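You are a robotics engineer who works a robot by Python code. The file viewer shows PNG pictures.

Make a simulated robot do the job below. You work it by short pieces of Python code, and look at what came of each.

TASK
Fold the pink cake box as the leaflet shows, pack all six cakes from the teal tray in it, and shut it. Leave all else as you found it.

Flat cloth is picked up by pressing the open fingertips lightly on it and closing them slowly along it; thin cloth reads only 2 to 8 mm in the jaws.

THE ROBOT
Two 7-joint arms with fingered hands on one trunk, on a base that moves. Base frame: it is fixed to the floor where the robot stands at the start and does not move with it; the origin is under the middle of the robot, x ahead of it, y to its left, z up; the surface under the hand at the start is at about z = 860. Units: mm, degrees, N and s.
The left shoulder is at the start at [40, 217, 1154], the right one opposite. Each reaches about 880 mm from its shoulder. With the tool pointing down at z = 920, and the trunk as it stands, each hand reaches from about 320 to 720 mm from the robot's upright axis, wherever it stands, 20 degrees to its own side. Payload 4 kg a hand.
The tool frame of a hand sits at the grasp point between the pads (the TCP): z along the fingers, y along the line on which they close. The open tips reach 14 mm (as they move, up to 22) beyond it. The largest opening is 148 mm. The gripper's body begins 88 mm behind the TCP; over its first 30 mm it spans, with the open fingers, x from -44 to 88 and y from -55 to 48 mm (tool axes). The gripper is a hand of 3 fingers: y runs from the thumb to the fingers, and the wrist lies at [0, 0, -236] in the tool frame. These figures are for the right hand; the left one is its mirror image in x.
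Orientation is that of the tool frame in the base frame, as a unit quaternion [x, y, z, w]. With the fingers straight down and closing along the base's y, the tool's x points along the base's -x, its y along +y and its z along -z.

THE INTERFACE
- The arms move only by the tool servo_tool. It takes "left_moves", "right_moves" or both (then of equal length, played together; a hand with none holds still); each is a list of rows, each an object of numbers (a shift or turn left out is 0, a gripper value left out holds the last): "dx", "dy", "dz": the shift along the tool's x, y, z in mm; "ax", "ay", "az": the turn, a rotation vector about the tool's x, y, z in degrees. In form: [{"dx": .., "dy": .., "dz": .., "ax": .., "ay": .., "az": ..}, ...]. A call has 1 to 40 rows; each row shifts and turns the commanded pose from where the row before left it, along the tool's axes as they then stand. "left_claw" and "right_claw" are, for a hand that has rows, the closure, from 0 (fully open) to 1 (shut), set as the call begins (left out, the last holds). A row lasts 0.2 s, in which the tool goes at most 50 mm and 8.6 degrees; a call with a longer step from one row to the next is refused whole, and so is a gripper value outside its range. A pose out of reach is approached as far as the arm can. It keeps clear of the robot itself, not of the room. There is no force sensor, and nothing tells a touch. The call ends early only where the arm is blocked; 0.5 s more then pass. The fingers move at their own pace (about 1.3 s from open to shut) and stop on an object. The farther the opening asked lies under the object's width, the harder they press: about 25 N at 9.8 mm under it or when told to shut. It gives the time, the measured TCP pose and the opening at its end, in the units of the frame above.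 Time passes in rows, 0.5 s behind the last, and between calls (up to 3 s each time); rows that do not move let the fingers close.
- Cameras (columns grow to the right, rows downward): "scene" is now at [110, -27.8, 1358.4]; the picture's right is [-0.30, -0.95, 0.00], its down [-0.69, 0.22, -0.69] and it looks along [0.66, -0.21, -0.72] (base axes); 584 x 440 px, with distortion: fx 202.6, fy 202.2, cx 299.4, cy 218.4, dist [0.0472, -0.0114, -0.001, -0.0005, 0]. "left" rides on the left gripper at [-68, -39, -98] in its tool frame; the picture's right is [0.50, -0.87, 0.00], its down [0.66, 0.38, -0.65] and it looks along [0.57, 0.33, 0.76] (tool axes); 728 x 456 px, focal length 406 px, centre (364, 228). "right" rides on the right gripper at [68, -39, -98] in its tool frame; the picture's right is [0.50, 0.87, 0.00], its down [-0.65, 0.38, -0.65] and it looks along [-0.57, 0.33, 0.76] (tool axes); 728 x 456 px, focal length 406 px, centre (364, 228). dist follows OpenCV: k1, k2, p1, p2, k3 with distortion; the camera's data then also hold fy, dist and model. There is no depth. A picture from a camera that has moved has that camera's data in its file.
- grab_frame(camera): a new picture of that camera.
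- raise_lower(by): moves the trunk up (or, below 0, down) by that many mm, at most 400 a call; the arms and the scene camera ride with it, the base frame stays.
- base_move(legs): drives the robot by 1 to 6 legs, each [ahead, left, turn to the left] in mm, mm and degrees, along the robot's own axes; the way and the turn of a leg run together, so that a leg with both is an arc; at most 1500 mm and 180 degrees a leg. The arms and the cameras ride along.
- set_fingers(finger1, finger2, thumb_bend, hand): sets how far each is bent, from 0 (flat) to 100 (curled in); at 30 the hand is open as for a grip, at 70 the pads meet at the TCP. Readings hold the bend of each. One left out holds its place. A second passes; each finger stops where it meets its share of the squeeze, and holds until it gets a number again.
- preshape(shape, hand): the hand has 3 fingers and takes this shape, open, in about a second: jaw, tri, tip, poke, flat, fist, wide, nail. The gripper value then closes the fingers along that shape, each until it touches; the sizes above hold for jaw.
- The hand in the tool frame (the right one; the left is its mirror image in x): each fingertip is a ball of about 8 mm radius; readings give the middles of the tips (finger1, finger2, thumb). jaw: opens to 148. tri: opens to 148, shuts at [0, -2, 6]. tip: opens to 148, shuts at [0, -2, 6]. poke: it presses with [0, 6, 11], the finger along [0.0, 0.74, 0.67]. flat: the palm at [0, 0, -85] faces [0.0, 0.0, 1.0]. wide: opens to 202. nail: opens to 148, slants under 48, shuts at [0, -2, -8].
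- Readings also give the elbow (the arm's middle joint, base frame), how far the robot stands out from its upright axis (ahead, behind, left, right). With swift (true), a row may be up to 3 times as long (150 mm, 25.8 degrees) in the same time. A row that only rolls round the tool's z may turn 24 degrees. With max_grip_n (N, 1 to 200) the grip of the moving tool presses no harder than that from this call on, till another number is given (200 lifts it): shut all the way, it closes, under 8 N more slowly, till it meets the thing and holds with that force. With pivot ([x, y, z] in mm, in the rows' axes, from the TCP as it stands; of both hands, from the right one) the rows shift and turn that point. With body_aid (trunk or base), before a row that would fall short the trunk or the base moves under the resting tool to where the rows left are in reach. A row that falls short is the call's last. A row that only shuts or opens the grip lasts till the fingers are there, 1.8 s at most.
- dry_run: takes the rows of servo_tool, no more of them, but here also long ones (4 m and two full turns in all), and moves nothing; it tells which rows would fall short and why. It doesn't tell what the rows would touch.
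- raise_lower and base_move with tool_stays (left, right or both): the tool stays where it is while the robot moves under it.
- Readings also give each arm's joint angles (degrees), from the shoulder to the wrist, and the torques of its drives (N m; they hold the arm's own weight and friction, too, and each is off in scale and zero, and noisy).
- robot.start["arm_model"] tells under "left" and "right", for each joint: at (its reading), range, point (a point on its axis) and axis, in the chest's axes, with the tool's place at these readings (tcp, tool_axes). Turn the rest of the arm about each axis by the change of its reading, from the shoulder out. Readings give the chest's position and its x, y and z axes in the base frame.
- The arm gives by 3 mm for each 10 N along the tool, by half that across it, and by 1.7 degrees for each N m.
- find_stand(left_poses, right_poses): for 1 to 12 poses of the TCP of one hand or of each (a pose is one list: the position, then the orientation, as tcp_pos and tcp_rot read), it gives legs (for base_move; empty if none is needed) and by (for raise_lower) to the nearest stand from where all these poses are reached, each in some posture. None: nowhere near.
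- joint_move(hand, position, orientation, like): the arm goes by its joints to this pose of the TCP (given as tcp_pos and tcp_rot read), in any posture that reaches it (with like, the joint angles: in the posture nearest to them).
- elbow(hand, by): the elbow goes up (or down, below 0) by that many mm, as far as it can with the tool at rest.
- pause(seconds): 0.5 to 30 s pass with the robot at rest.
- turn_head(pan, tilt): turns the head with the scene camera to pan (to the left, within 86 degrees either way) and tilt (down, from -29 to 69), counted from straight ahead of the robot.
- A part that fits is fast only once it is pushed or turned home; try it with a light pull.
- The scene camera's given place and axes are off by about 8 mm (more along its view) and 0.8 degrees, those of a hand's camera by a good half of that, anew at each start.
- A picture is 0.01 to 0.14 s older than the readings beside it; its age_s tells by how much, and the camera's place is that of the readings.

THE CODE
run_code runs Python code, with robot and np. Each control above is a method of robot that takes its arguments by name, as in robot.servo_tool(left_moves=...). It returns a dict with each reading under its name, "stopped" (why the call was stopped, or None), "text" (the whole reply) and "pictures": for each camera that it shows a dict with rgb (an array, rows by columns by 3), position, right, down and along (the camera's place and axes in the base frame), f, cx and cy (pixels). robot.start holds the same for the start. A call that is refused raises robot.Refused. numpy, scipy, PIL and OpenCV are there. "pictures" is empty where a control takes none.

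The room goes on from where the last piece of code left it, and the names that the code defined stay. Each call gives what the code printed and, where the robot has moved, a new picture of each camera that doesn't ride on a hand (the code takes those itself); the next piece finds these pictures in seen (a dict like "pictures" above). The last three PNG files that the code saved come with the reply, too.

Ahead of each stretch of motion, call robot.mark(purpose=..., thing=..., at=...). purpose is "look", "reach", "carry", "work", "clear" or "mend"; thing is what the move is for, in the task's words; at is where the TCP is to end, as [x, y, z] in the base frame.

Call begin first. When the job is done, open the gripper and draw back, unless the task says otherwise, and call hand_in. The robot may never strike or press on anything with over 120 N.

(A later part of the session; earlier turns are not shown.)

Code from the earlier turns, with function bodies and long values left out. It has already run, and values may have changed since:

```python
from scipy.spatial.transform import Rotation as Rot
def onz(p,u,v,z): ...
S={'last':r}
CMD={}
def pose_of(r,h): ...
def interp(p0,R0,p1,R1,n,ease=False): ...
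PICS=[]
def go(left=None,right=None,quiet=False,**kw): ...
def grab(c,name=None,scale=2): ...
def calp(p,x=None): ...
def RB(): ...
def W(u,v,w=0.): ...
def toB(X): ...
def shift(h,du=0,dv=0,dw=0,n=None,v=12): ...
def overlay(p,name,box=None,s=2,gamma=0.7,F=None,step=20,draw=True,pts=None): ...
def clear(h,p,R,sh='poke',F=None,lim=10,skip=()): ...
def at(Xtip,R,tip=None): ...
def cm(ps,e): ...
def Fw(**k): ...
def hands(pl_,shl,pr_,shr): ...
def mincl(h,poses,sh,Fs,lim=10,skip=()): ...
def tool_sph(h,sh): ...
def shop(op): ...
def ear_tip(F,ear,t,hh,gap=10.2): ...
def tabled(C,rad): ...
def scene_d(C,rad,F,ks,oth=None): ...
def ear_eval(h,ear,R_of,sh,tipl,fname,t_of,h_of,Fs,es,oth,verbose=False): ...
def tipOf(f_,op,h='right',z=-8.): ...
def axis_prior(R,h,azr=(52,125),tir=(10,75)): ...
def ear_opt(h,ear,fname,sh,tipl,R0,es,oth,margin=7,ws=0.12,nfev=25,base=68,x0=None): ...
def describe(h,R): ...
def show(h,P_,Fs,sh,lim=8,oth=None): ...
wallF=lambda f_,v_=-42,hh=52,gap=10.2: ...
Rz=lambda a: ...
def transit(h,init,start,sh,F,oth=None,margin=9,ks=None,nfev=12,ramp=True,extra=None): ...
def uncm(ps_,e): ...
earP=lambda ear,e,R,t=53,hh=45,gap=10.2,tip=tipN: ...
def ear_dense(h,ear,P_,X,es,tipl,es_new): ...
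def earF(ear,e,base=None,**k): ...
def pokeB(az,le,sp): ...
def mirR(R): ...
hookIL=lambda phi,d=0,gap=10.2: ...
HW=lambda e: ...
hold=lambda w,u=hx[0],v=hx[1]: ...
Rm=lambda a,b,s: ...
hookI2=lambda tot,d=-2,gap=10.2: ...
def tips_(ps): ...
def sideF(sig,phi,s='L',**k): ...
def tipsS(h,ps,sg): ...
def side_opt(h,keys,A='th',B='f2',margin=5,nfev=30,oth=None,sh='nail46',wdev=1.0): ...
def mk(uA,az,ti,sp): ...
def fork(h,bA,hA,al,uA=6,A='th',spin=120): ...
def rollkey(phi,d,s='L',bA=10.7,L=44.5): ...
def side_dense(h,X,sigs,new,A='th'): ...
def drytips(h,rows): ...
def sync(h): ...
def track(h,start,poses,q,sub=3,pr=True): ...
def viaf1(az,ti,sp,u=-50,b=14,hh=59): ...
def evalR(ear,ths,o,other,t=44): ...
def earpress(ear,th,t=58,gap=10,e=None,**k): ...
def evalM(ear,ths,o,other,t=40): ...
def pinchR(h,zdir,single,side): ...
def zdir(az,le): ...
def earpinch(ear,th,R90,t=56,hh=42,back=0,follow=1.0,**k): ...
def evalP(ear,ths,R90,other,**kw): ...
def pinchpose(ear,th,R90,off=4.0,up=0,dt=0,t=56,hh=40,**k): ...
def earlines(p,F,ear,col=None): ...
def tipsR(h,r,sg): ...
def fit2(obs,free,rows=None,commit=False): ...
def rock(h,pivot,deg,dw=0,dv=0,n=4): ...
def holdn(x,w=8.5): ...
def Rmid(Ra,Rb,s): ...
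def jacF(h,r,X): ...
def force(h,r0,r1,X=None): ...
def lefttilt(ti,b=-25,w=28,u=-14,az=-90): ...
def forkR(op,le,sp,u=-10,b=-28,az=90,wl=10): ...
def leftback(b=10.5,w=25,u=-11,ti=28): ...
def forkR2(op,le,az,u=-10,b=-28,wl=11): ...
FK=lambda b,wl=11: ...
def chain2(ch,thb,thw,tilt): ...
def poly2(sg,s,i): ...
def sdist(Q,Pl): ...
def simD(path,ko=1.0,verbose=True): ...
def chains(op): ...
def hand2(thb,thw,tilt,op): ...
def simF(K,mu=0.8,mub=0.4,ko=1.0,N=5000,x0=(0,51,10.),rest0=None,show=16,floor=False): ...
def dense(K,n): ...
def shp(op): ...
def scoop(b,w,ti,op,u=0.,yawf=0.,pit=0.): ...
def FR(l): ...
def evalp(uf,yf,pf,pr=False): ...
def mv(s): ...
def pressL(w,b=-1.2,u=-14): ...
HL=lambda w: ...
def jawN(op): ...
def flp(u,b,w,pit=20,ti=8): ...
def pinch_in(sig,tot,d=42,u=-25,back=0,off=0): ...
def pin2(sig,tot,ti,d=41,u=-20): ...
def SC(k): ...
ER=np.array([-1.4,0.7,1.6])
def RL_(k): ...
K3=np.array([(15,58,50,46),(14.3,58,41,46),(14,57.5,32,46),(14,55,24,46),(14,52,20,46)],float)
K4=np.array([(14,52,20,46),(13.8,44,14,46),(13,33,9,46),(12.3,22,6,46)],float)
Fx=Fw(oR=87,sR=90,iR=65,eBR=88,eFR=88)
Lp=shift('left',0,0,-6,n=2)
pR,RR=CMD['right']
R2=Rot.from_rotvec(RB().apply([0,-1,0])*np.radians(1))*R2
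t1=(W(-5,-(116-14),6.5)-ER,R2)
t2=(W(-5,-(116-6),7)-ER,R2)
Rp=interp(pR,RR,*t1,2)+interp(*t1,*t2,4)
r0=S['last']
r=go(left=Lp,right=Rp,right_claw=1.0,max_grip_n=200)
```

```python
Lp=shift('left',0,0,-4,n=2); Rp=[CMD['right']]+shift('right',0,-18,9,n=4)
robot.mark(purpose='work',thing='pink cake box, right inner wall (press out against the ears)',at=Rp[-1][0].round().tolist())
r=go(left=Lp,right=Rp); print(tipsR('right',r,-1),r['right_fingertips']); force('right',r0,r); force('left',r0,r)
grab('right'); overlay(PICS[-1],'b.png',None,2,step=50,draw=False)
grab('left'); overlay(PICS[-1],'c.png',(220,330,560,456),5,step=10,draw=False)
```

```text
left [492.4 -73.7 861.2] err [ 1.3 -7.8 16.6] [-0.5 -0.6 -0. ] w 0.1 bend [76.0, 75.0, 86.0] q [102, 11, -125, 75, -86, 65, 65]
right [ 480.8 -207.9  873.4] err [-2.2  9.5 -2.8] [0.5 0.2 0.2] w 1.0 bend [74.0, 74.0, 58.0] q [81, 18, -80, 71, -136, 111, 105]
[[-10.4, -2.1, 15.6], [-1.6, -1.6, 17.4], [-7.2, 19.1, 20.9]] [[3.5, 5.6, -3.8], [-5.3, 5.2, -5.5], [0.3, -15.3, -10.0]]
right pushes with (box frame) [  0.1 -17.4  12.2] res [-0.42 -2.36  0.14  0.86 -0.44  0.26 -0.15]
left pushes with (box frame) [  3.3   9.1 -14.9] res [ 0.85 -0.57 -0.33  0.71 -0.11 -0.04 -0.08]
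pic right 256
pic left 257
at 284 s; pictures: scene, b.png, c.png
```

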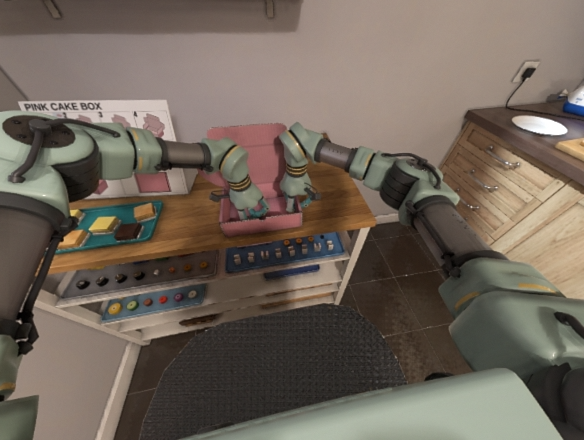

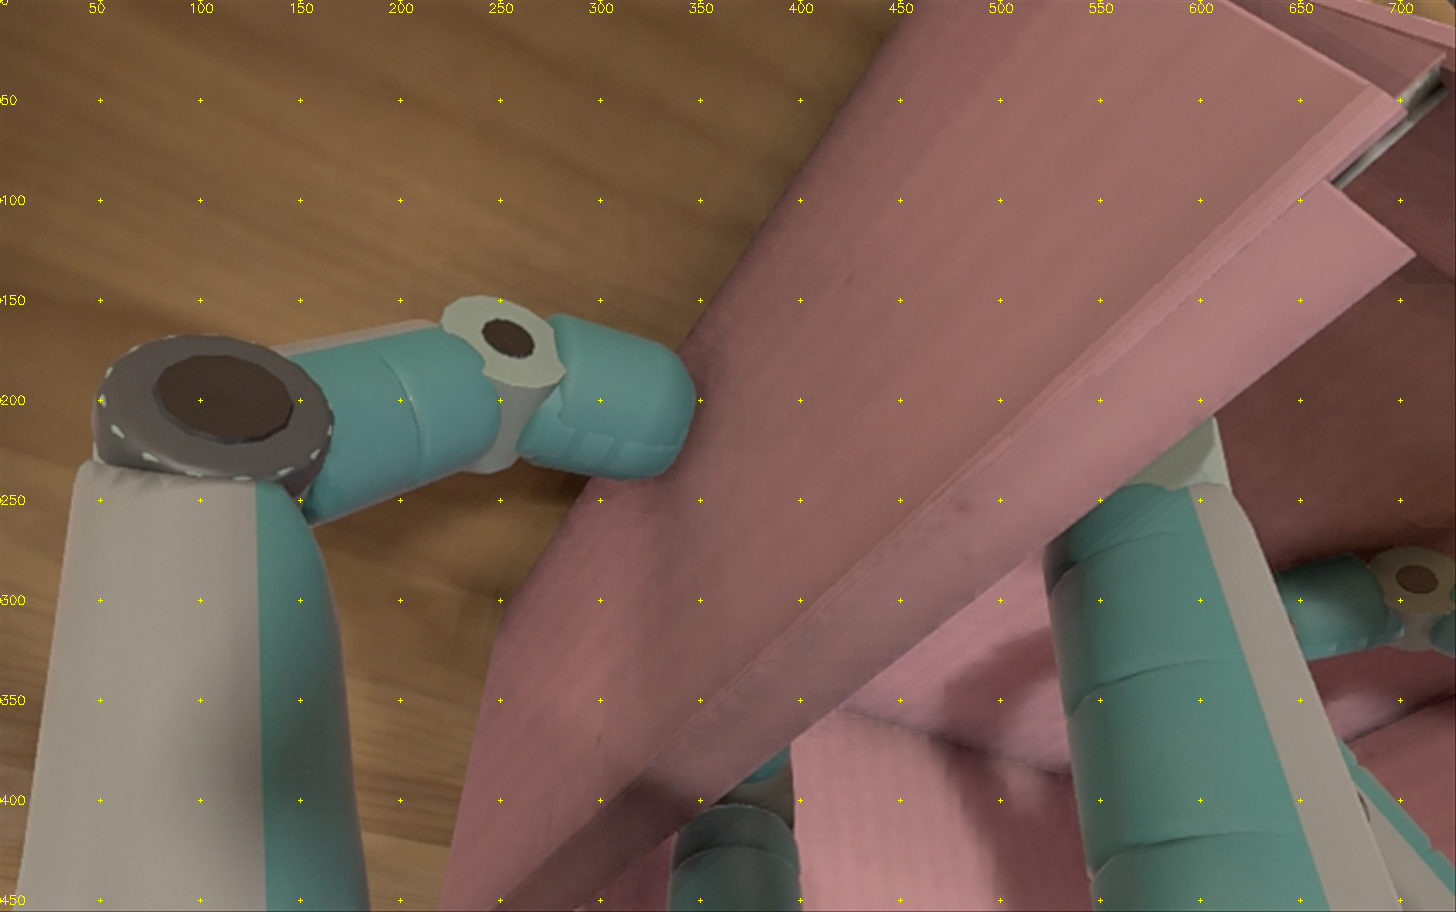

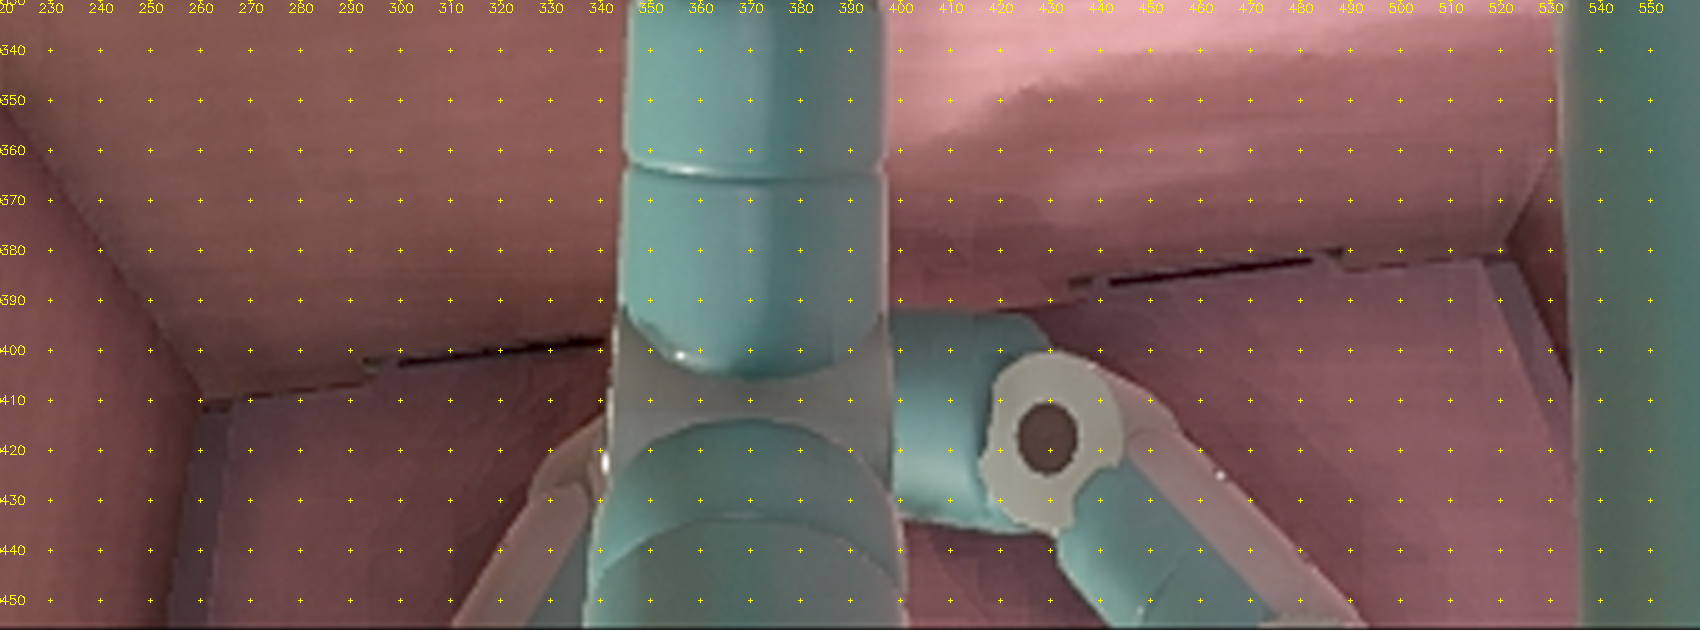

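```python
Rp=shift('right',0,9,-15,n=4)
robot.mark(purpose='work',thing='pink cake box, right inner wall (press its tabs down into the slots)',at=Rp[-1][0].round().tolist())
r=go(right=Rp); print(tipsR('right',r,-1),r['right_fingertips']); force('right',r0,r); force('left',r0,r)
grab('right'); overlay(PICS[-1],'b.png',None,2,step=50,draw=False)
grab('left'); overlay(PICS[-1],'c.png',(250,360,540,430),6,step=10,draw=False)
```

```text
left [492.2 -73.7 861.2] err [ 1.1 -7.8 16.6] [-0.4 -0.7 -0.3] w 0.1 bend [76.0, 75.0, 86.0] q [102, 11, -125, 75, -86, 65, 64]
right [ 482.6 -205.7  872.2] err [-1.5  2.7 11. ] [ 0.2 -0.  -0.3] w 3.1 bend [75.0, 75.0, 57.0] q [80, 17, -80, 70, -136, 111, 105]
[[-10.4, -2.7, 15.1], [-0.6, -1.7, 16.6], [-4.8, 18.4, 18.9]] [[5.0, 3.8, -4.6], [-4.8, 2.9, -6.0], [-0.7, -17.1, -9.2]]
right pushes with (box frame) [  7.6   0.  -18. ] res [-0.1   0.07 -0.02  0.48 -0.06  0.01 -0.03]
left pushes with (box frame) [ -0.8   5.9 -12. ] res [ 0.4  -0.58 -0.45 -0.39  0.11 -0.01 -0.1 ]
pic right 258
pic left 259
at 285 s; pictures: scene, b.png, c.png
```

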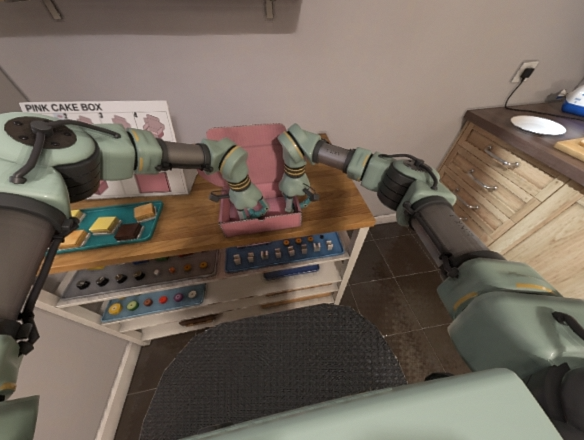

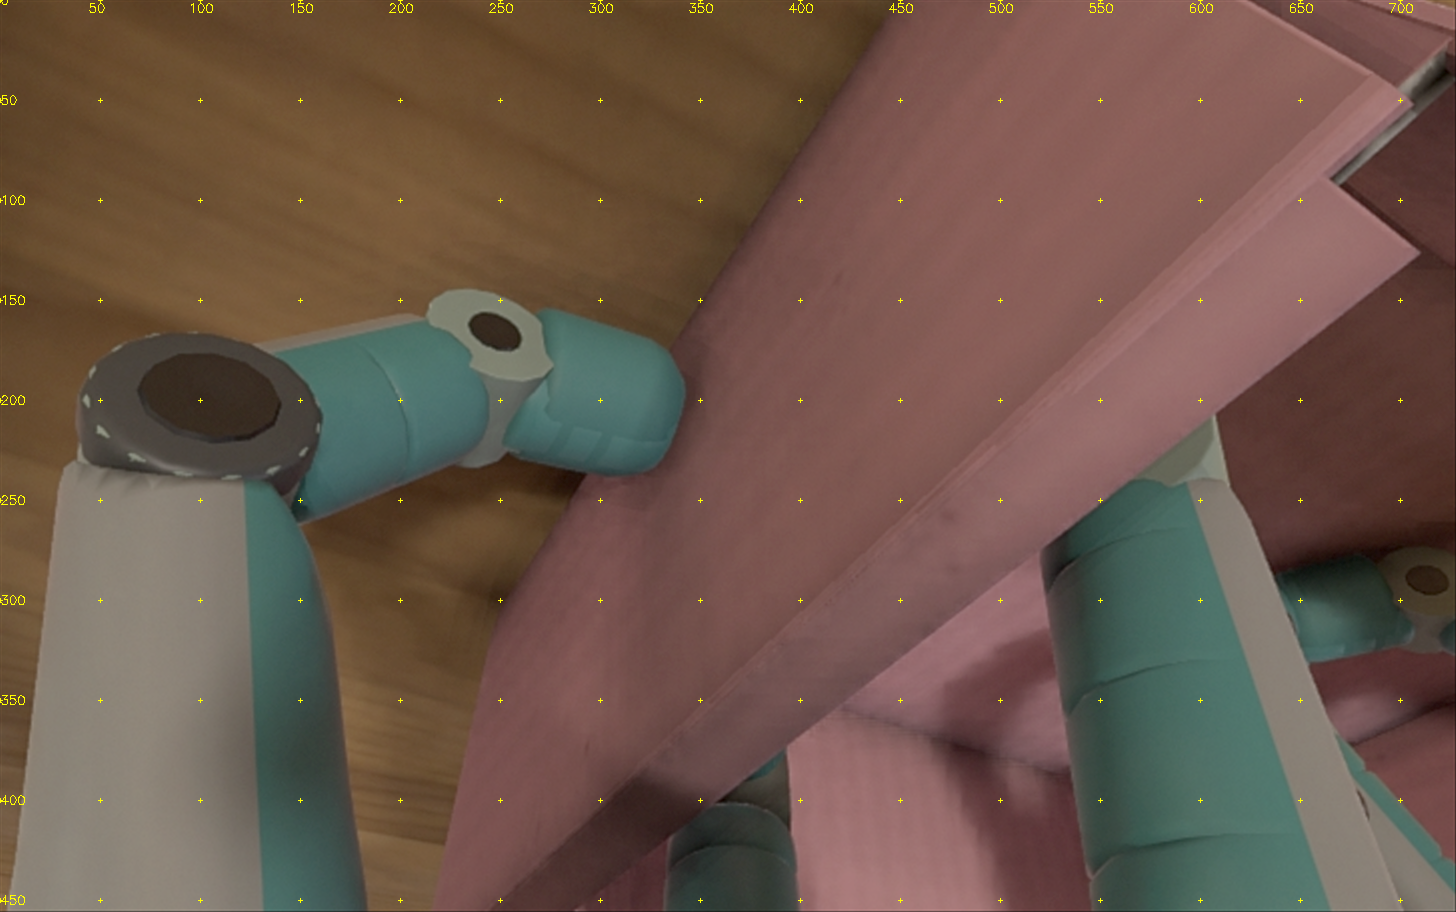

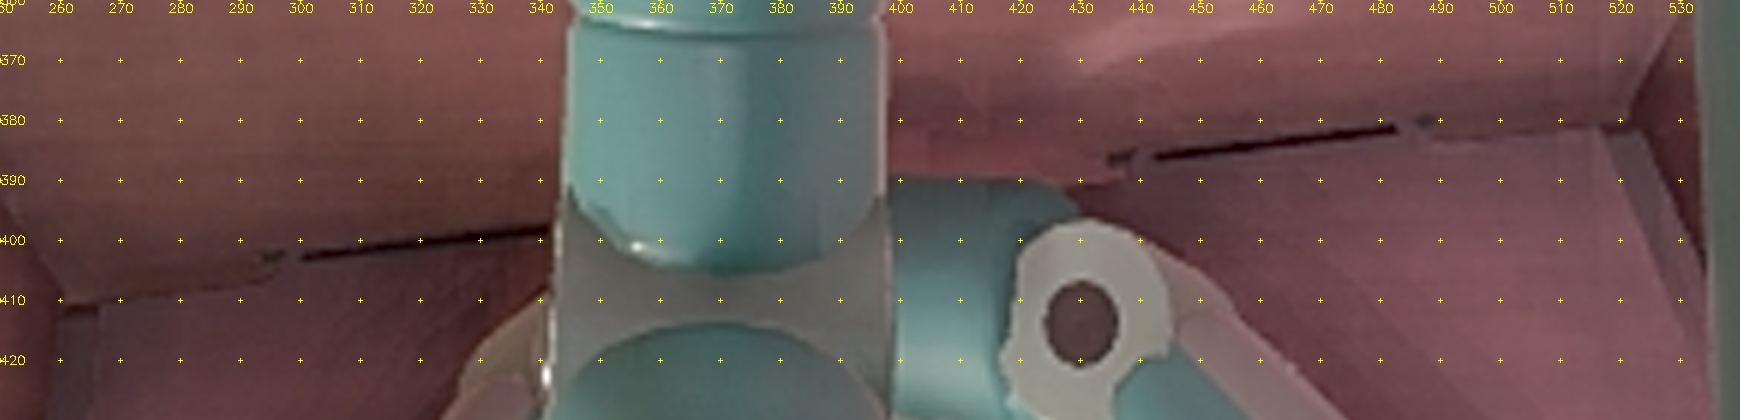

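```python
pc=calp(PICS[258])
for px in [(666,88),(709,127),(325,385),(338,415)]: print(px,toB(onz(pc,*px,861.8+69.3)).round(1))
pR,RR=CMD['right']
a=(pR+RB().apply([0,-2,10]),RR); b_=(pR+RB().apply([-6,-3,84]),Rot.from_rotvec(RB().apply([0,-1,0])*np.radians(3))*pokeB(90,-1,-180))
Rp=[a,a]+interp(*a,*b_,4,ease=True)
Lp=shift('left',0,-5.5,9,n=3)
robot.mark(purpose='clear',thing='pink cake box, right side wall',at=b_[0].round().tolist())
r=go(left=Lp,right=Rp,right_claw=0.78); print(tipsR('right',r,-1))
grab('right'); overlay(PICS[-1],'b.png',None,2,step=50,draw=False)
grab('left'); overlay(PICS[-1],'c.png',(250,360,540,430),6,step=10,draw=False)
grab('scene'); overlay(PICS[-1],'a.png',(190,110,360,250),9,F=Fw(oR=89,sR=88,iR=92,eBR=90,eFR=90))
```

```text
(666, 88) [ -74.8 -128.1   69.3]
(709, 127) [ -74.5 -120.1   69.3]
(325, 385) [  -4.1 -129.1   69.3]
(338, 415) [   7.5 -120.    69.3]
left [492.3 -74.  861.4] err [ 1.8 -2.6  7.8] [-0.  -0.4  0. ] w 0.1 bend [76.0, 75.0, 64.0] q [102, 11, -125, 75, -86, 65, 64]
right [ 476.6 -209.7  947.6] err [-1.2  1.   2.4] [ 0.  -0.  -0.2] w 34.0 bend [66.0, 66.0, 55.0] q [90, 18, -82, 75, -136, 118, 106]
[[-32.2, -6.3, 92.6], [10.2, -7.1, 94.3], [-11.0, 29.7, 94.0]]
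pic right 260
pic left 261
pic scene 262
at 287 s; pictures: scene, b.png, c.png, a.png
```

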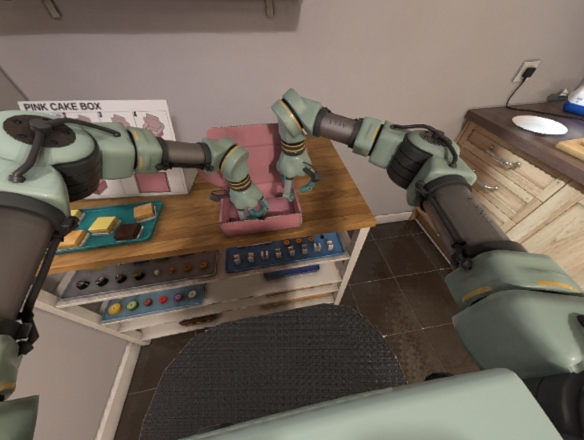

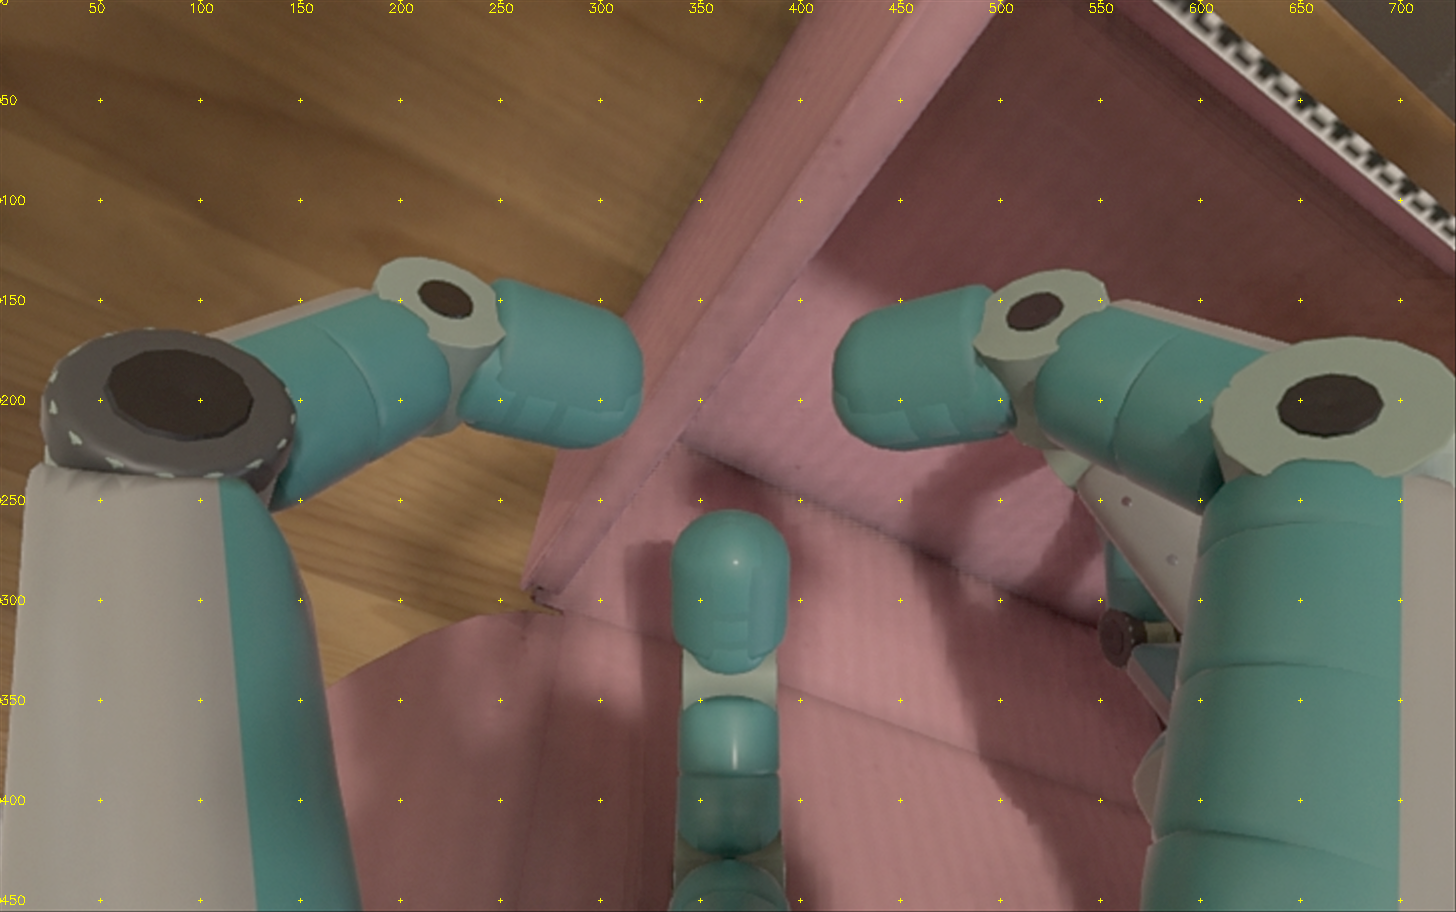

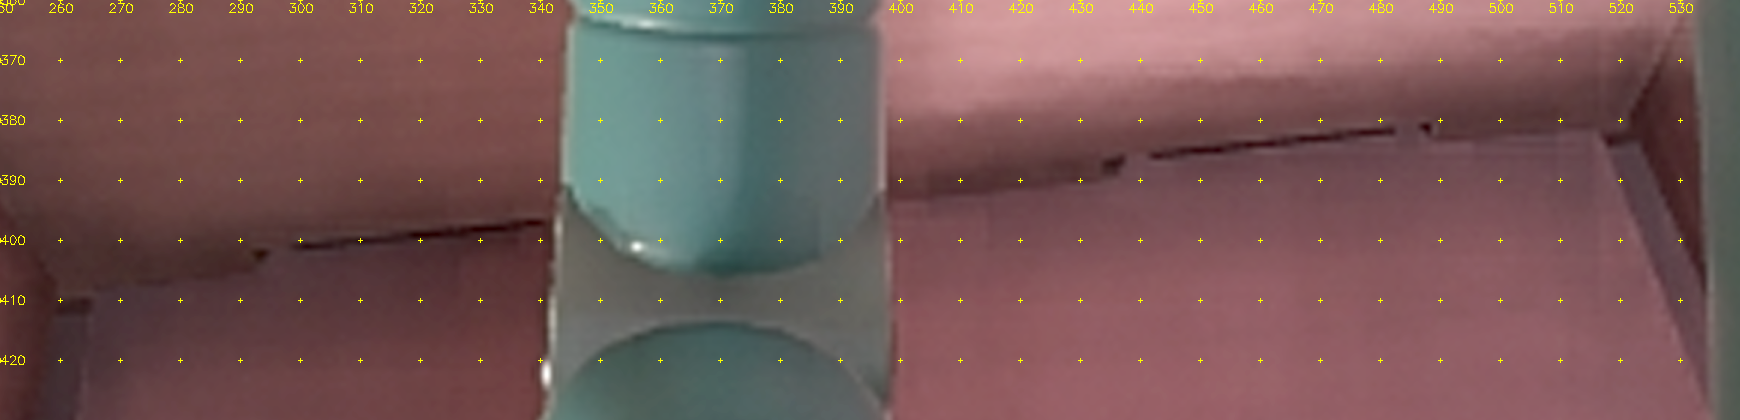

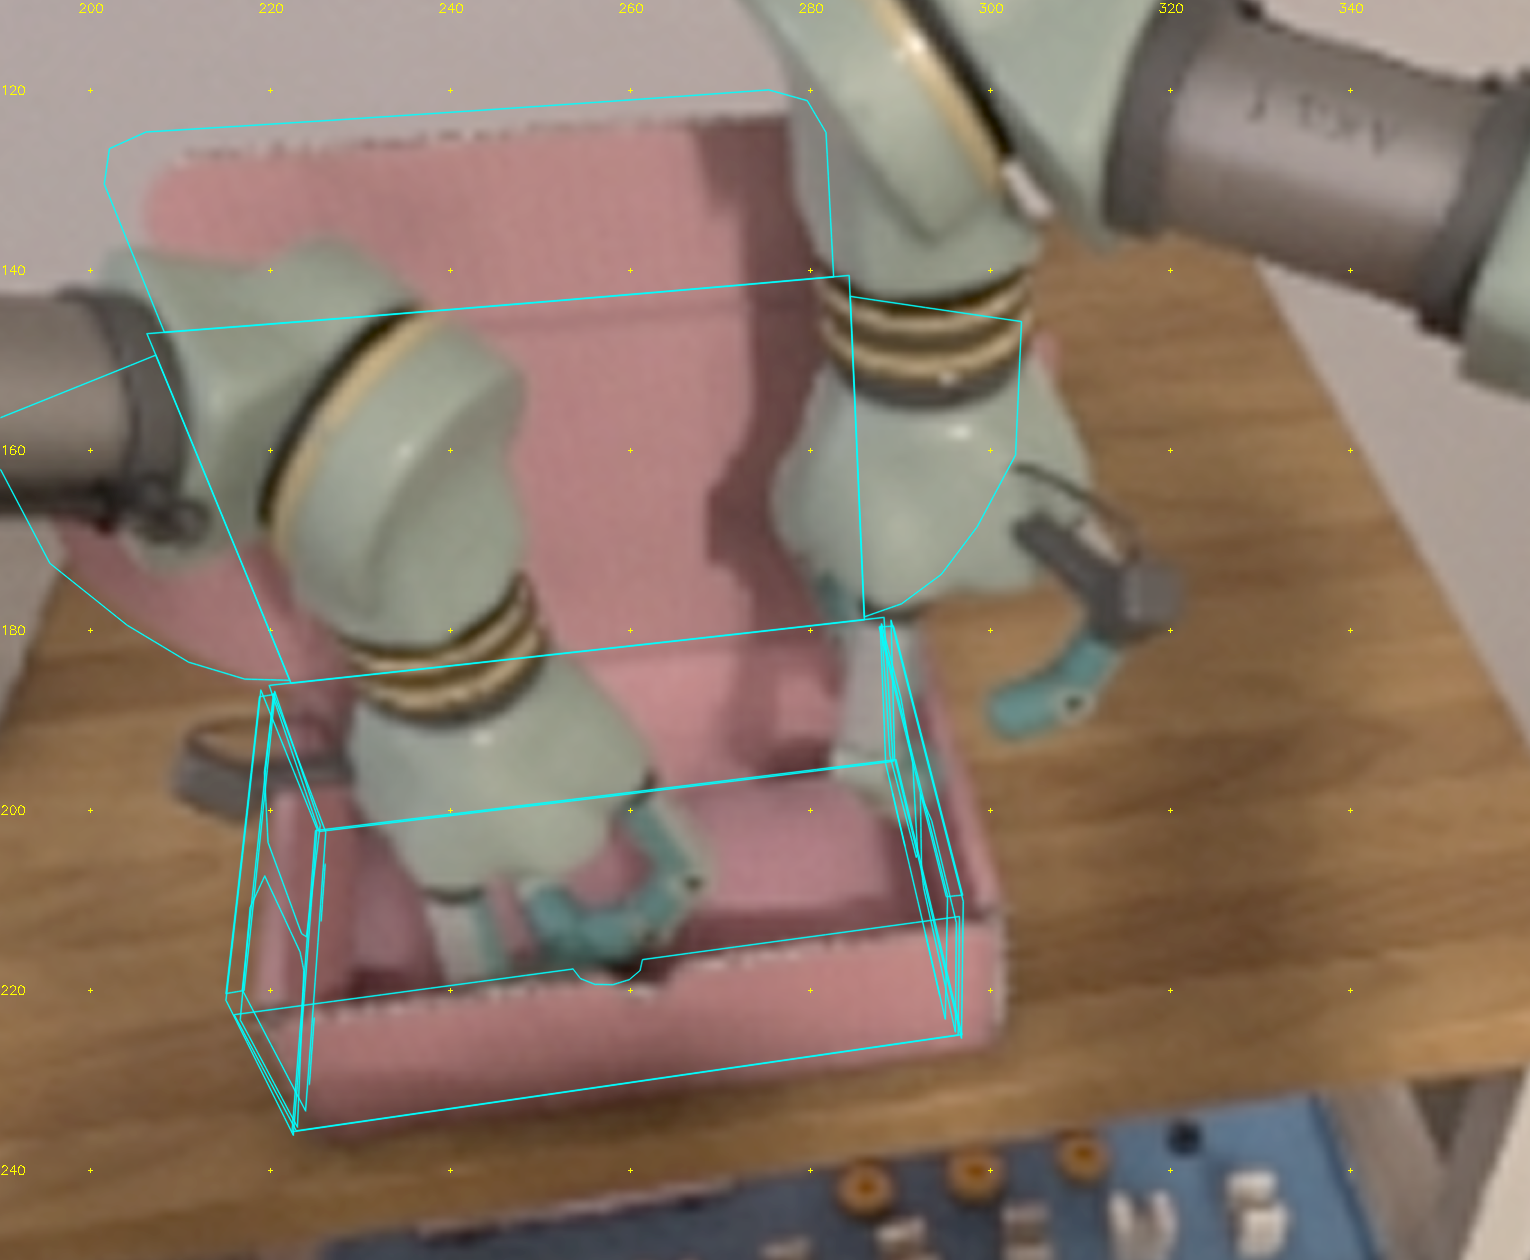

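```python
pc=calp(PICS[260])
for px in [(455,0),(498,0),(340,183),(372,180)]: print(px,toB(onz(pc,*px,861.8+69.3)).round(1))
ER=np.array([-1.2,1.0,2.2]); RRp=CMD['right'][1]
def pressR(w,v=-124.6,u=-4): return cm(at(W(u,v,w),RRp,np.array([0,2.5,-9.])),ER)
Rp=interp(*CMD['right'],*pressR(88),2,ease=True)+[pressR(86)]+interp(*pressR(86),*pressR(65),4,ease=True)
robot.mark(purpose='work',thing='pink cake box, right side wall (press its top down)',at=pressR(77)[0].round().tolist())
r0=S['last']; r=go(right=Rp,right_claw=1.0); print(tipsR('right',r,-1)); force('right',r0,r)
grab('left'); overlay(PICS[-1],'c.png',(250,360,540,430),6,step=10,draw=False)
grab('right'); overlay(PICS[-1],'b.png',None,2,step=50,draw=False)
```

```text
(455, 0) [ -67.4 -131.3   69.3]
(498, 0) [ -72.8 -122.3   69.3]
(340, 183) [  -2.7 -128.7   69.3]
(372, 180) [  -9.6 -120.    69.3]
left [492.1 -73.9 861.5] err [ 1.6 -2.5  7.9] [-0.1 -0.6 -0.1] w 0.1 bend [76.0, 75.0, 64.0] q [102, 11, -125, 75, -86, 65, 64]
right [ 482.3 -214.5  928.4] err [-2.1  2.6 12.7] [ 0.2 -0.4 -0.1] w 0.9 bend [75.0, 76.0, 63.0] q [87, 18, -82, 73, -136, 116, 105]
[[-11.1, 6.2, 76.6], [0.3, 7.0, 77.0], [-5.1, 18.0, 76.4]]
right pushes with (box frame) [  2.2   2.6 -25.5] res [-0.37  0.32  0.2   0.41 -0.04  0.    0.04]
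pic left 263
pic right 264
at 289 s; pictures: scene, c.png, b.png
```

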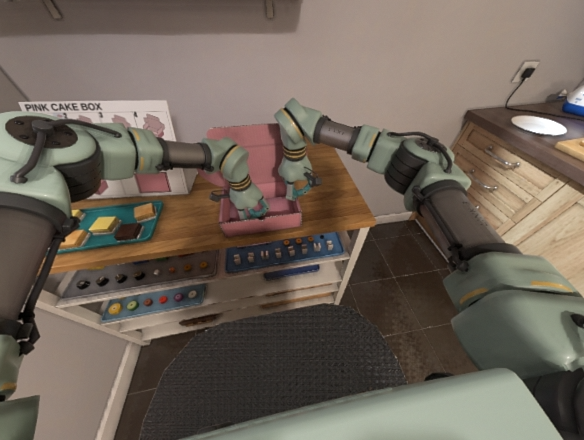

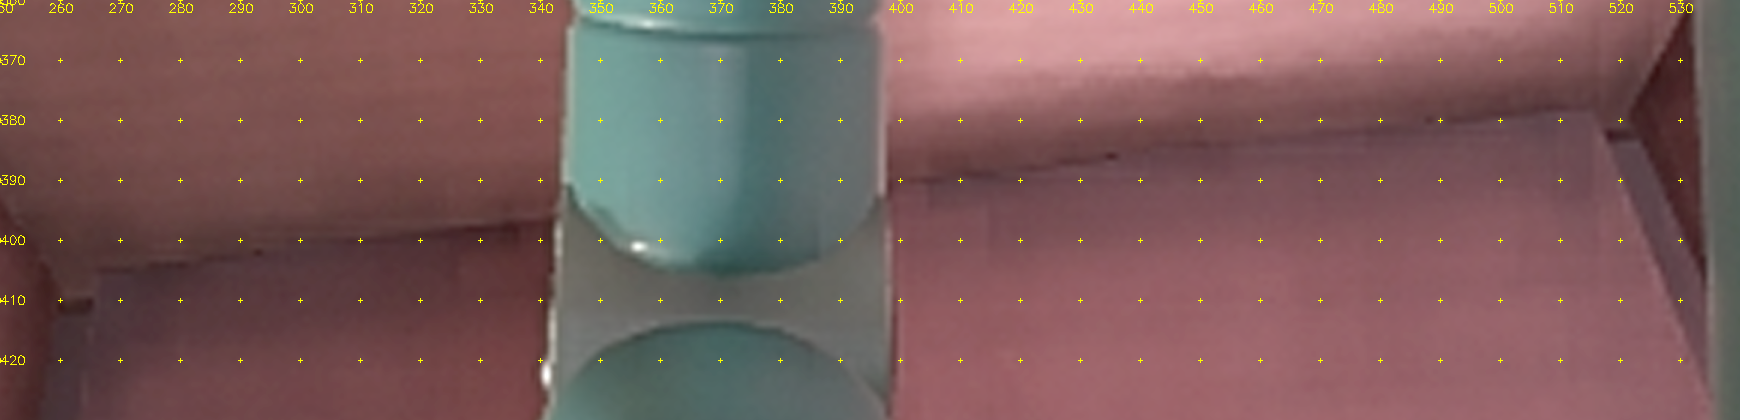

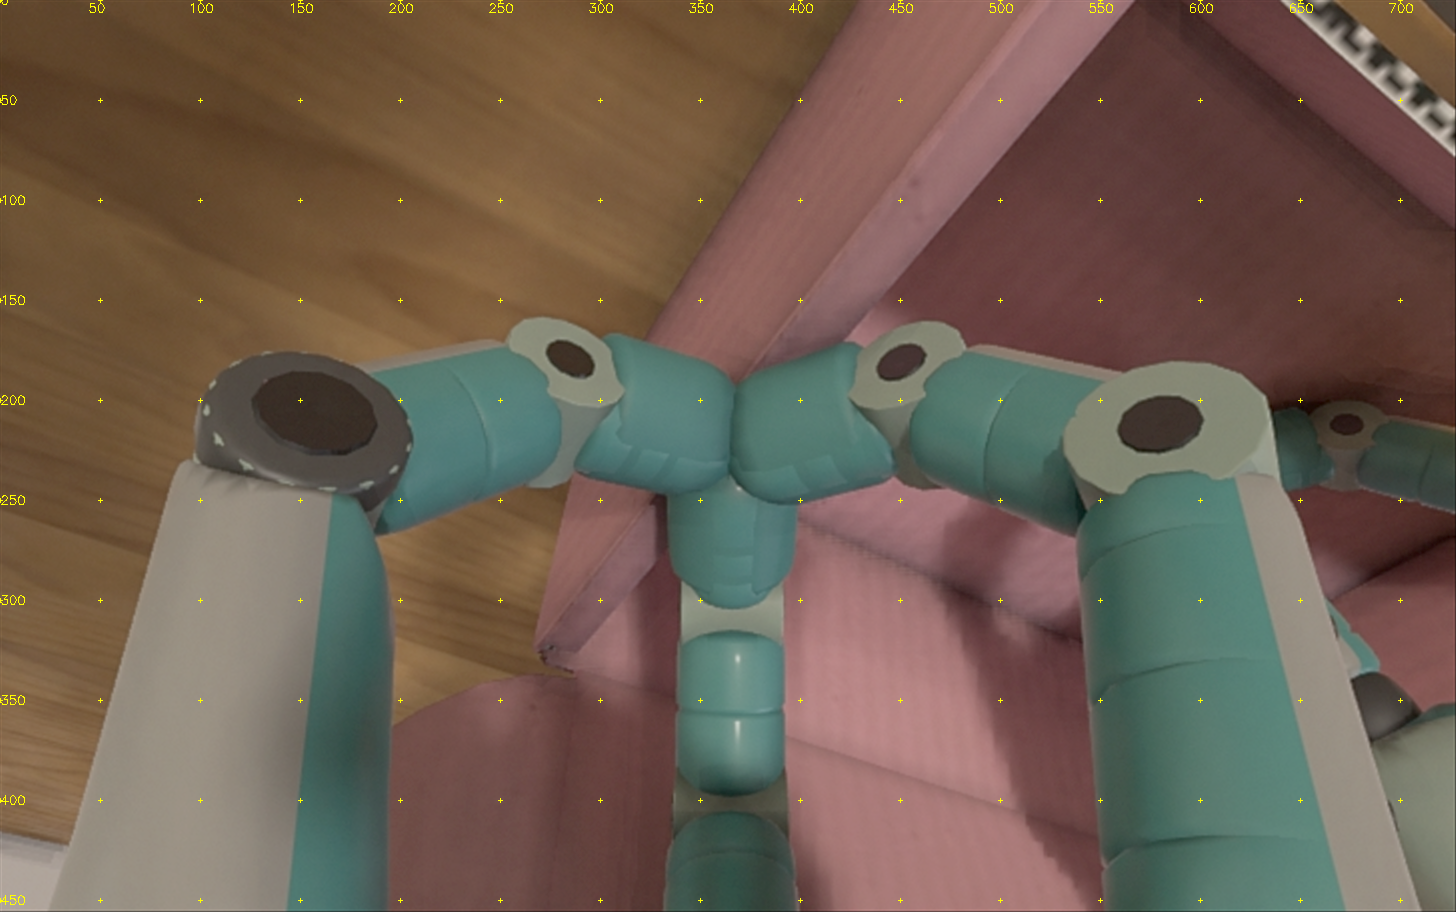

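```python
Rp=interp(*CMD['right'],*pressR(98),3,ease=True)
robot.mark(purpose='clear',thing='pink cake box, right side wall',at=Rp[-1][0].round().tolist())
r=go(right=Rp)
grab('left'); overlay(PICS[-1],'c.png',(250,360,540,430),6,step=10,draw=False)
grab('right'); overlay(PICS[-1],'b.png',None,2,step=50,draw=False)
grab('scene'); overlay(PICS[-1],'a.png',(0,90,360,270),5,draw=False)
```

```text
left [492.2 -73.9 861.5] err [ 1.7 -2.5  7.9] [-0.1 -0.3  0. ] w 0.1 bend [76.0, 75.0, 64.0] q [102, 11, -125, 75, -86, 65, 64]
right [ 485.  -214.7  950.4] err [0.6 2.4 1.7] [ 0.  -0.2 -0.2] w 0.0 bend [76.0, 76.0, 86.0] q [90, 18, -83, 73, -135, 118, 104]
pic left 265
pic right 266
pic scene 267
at 291 s; pictures: scene, c.png, b.png, a.png
```

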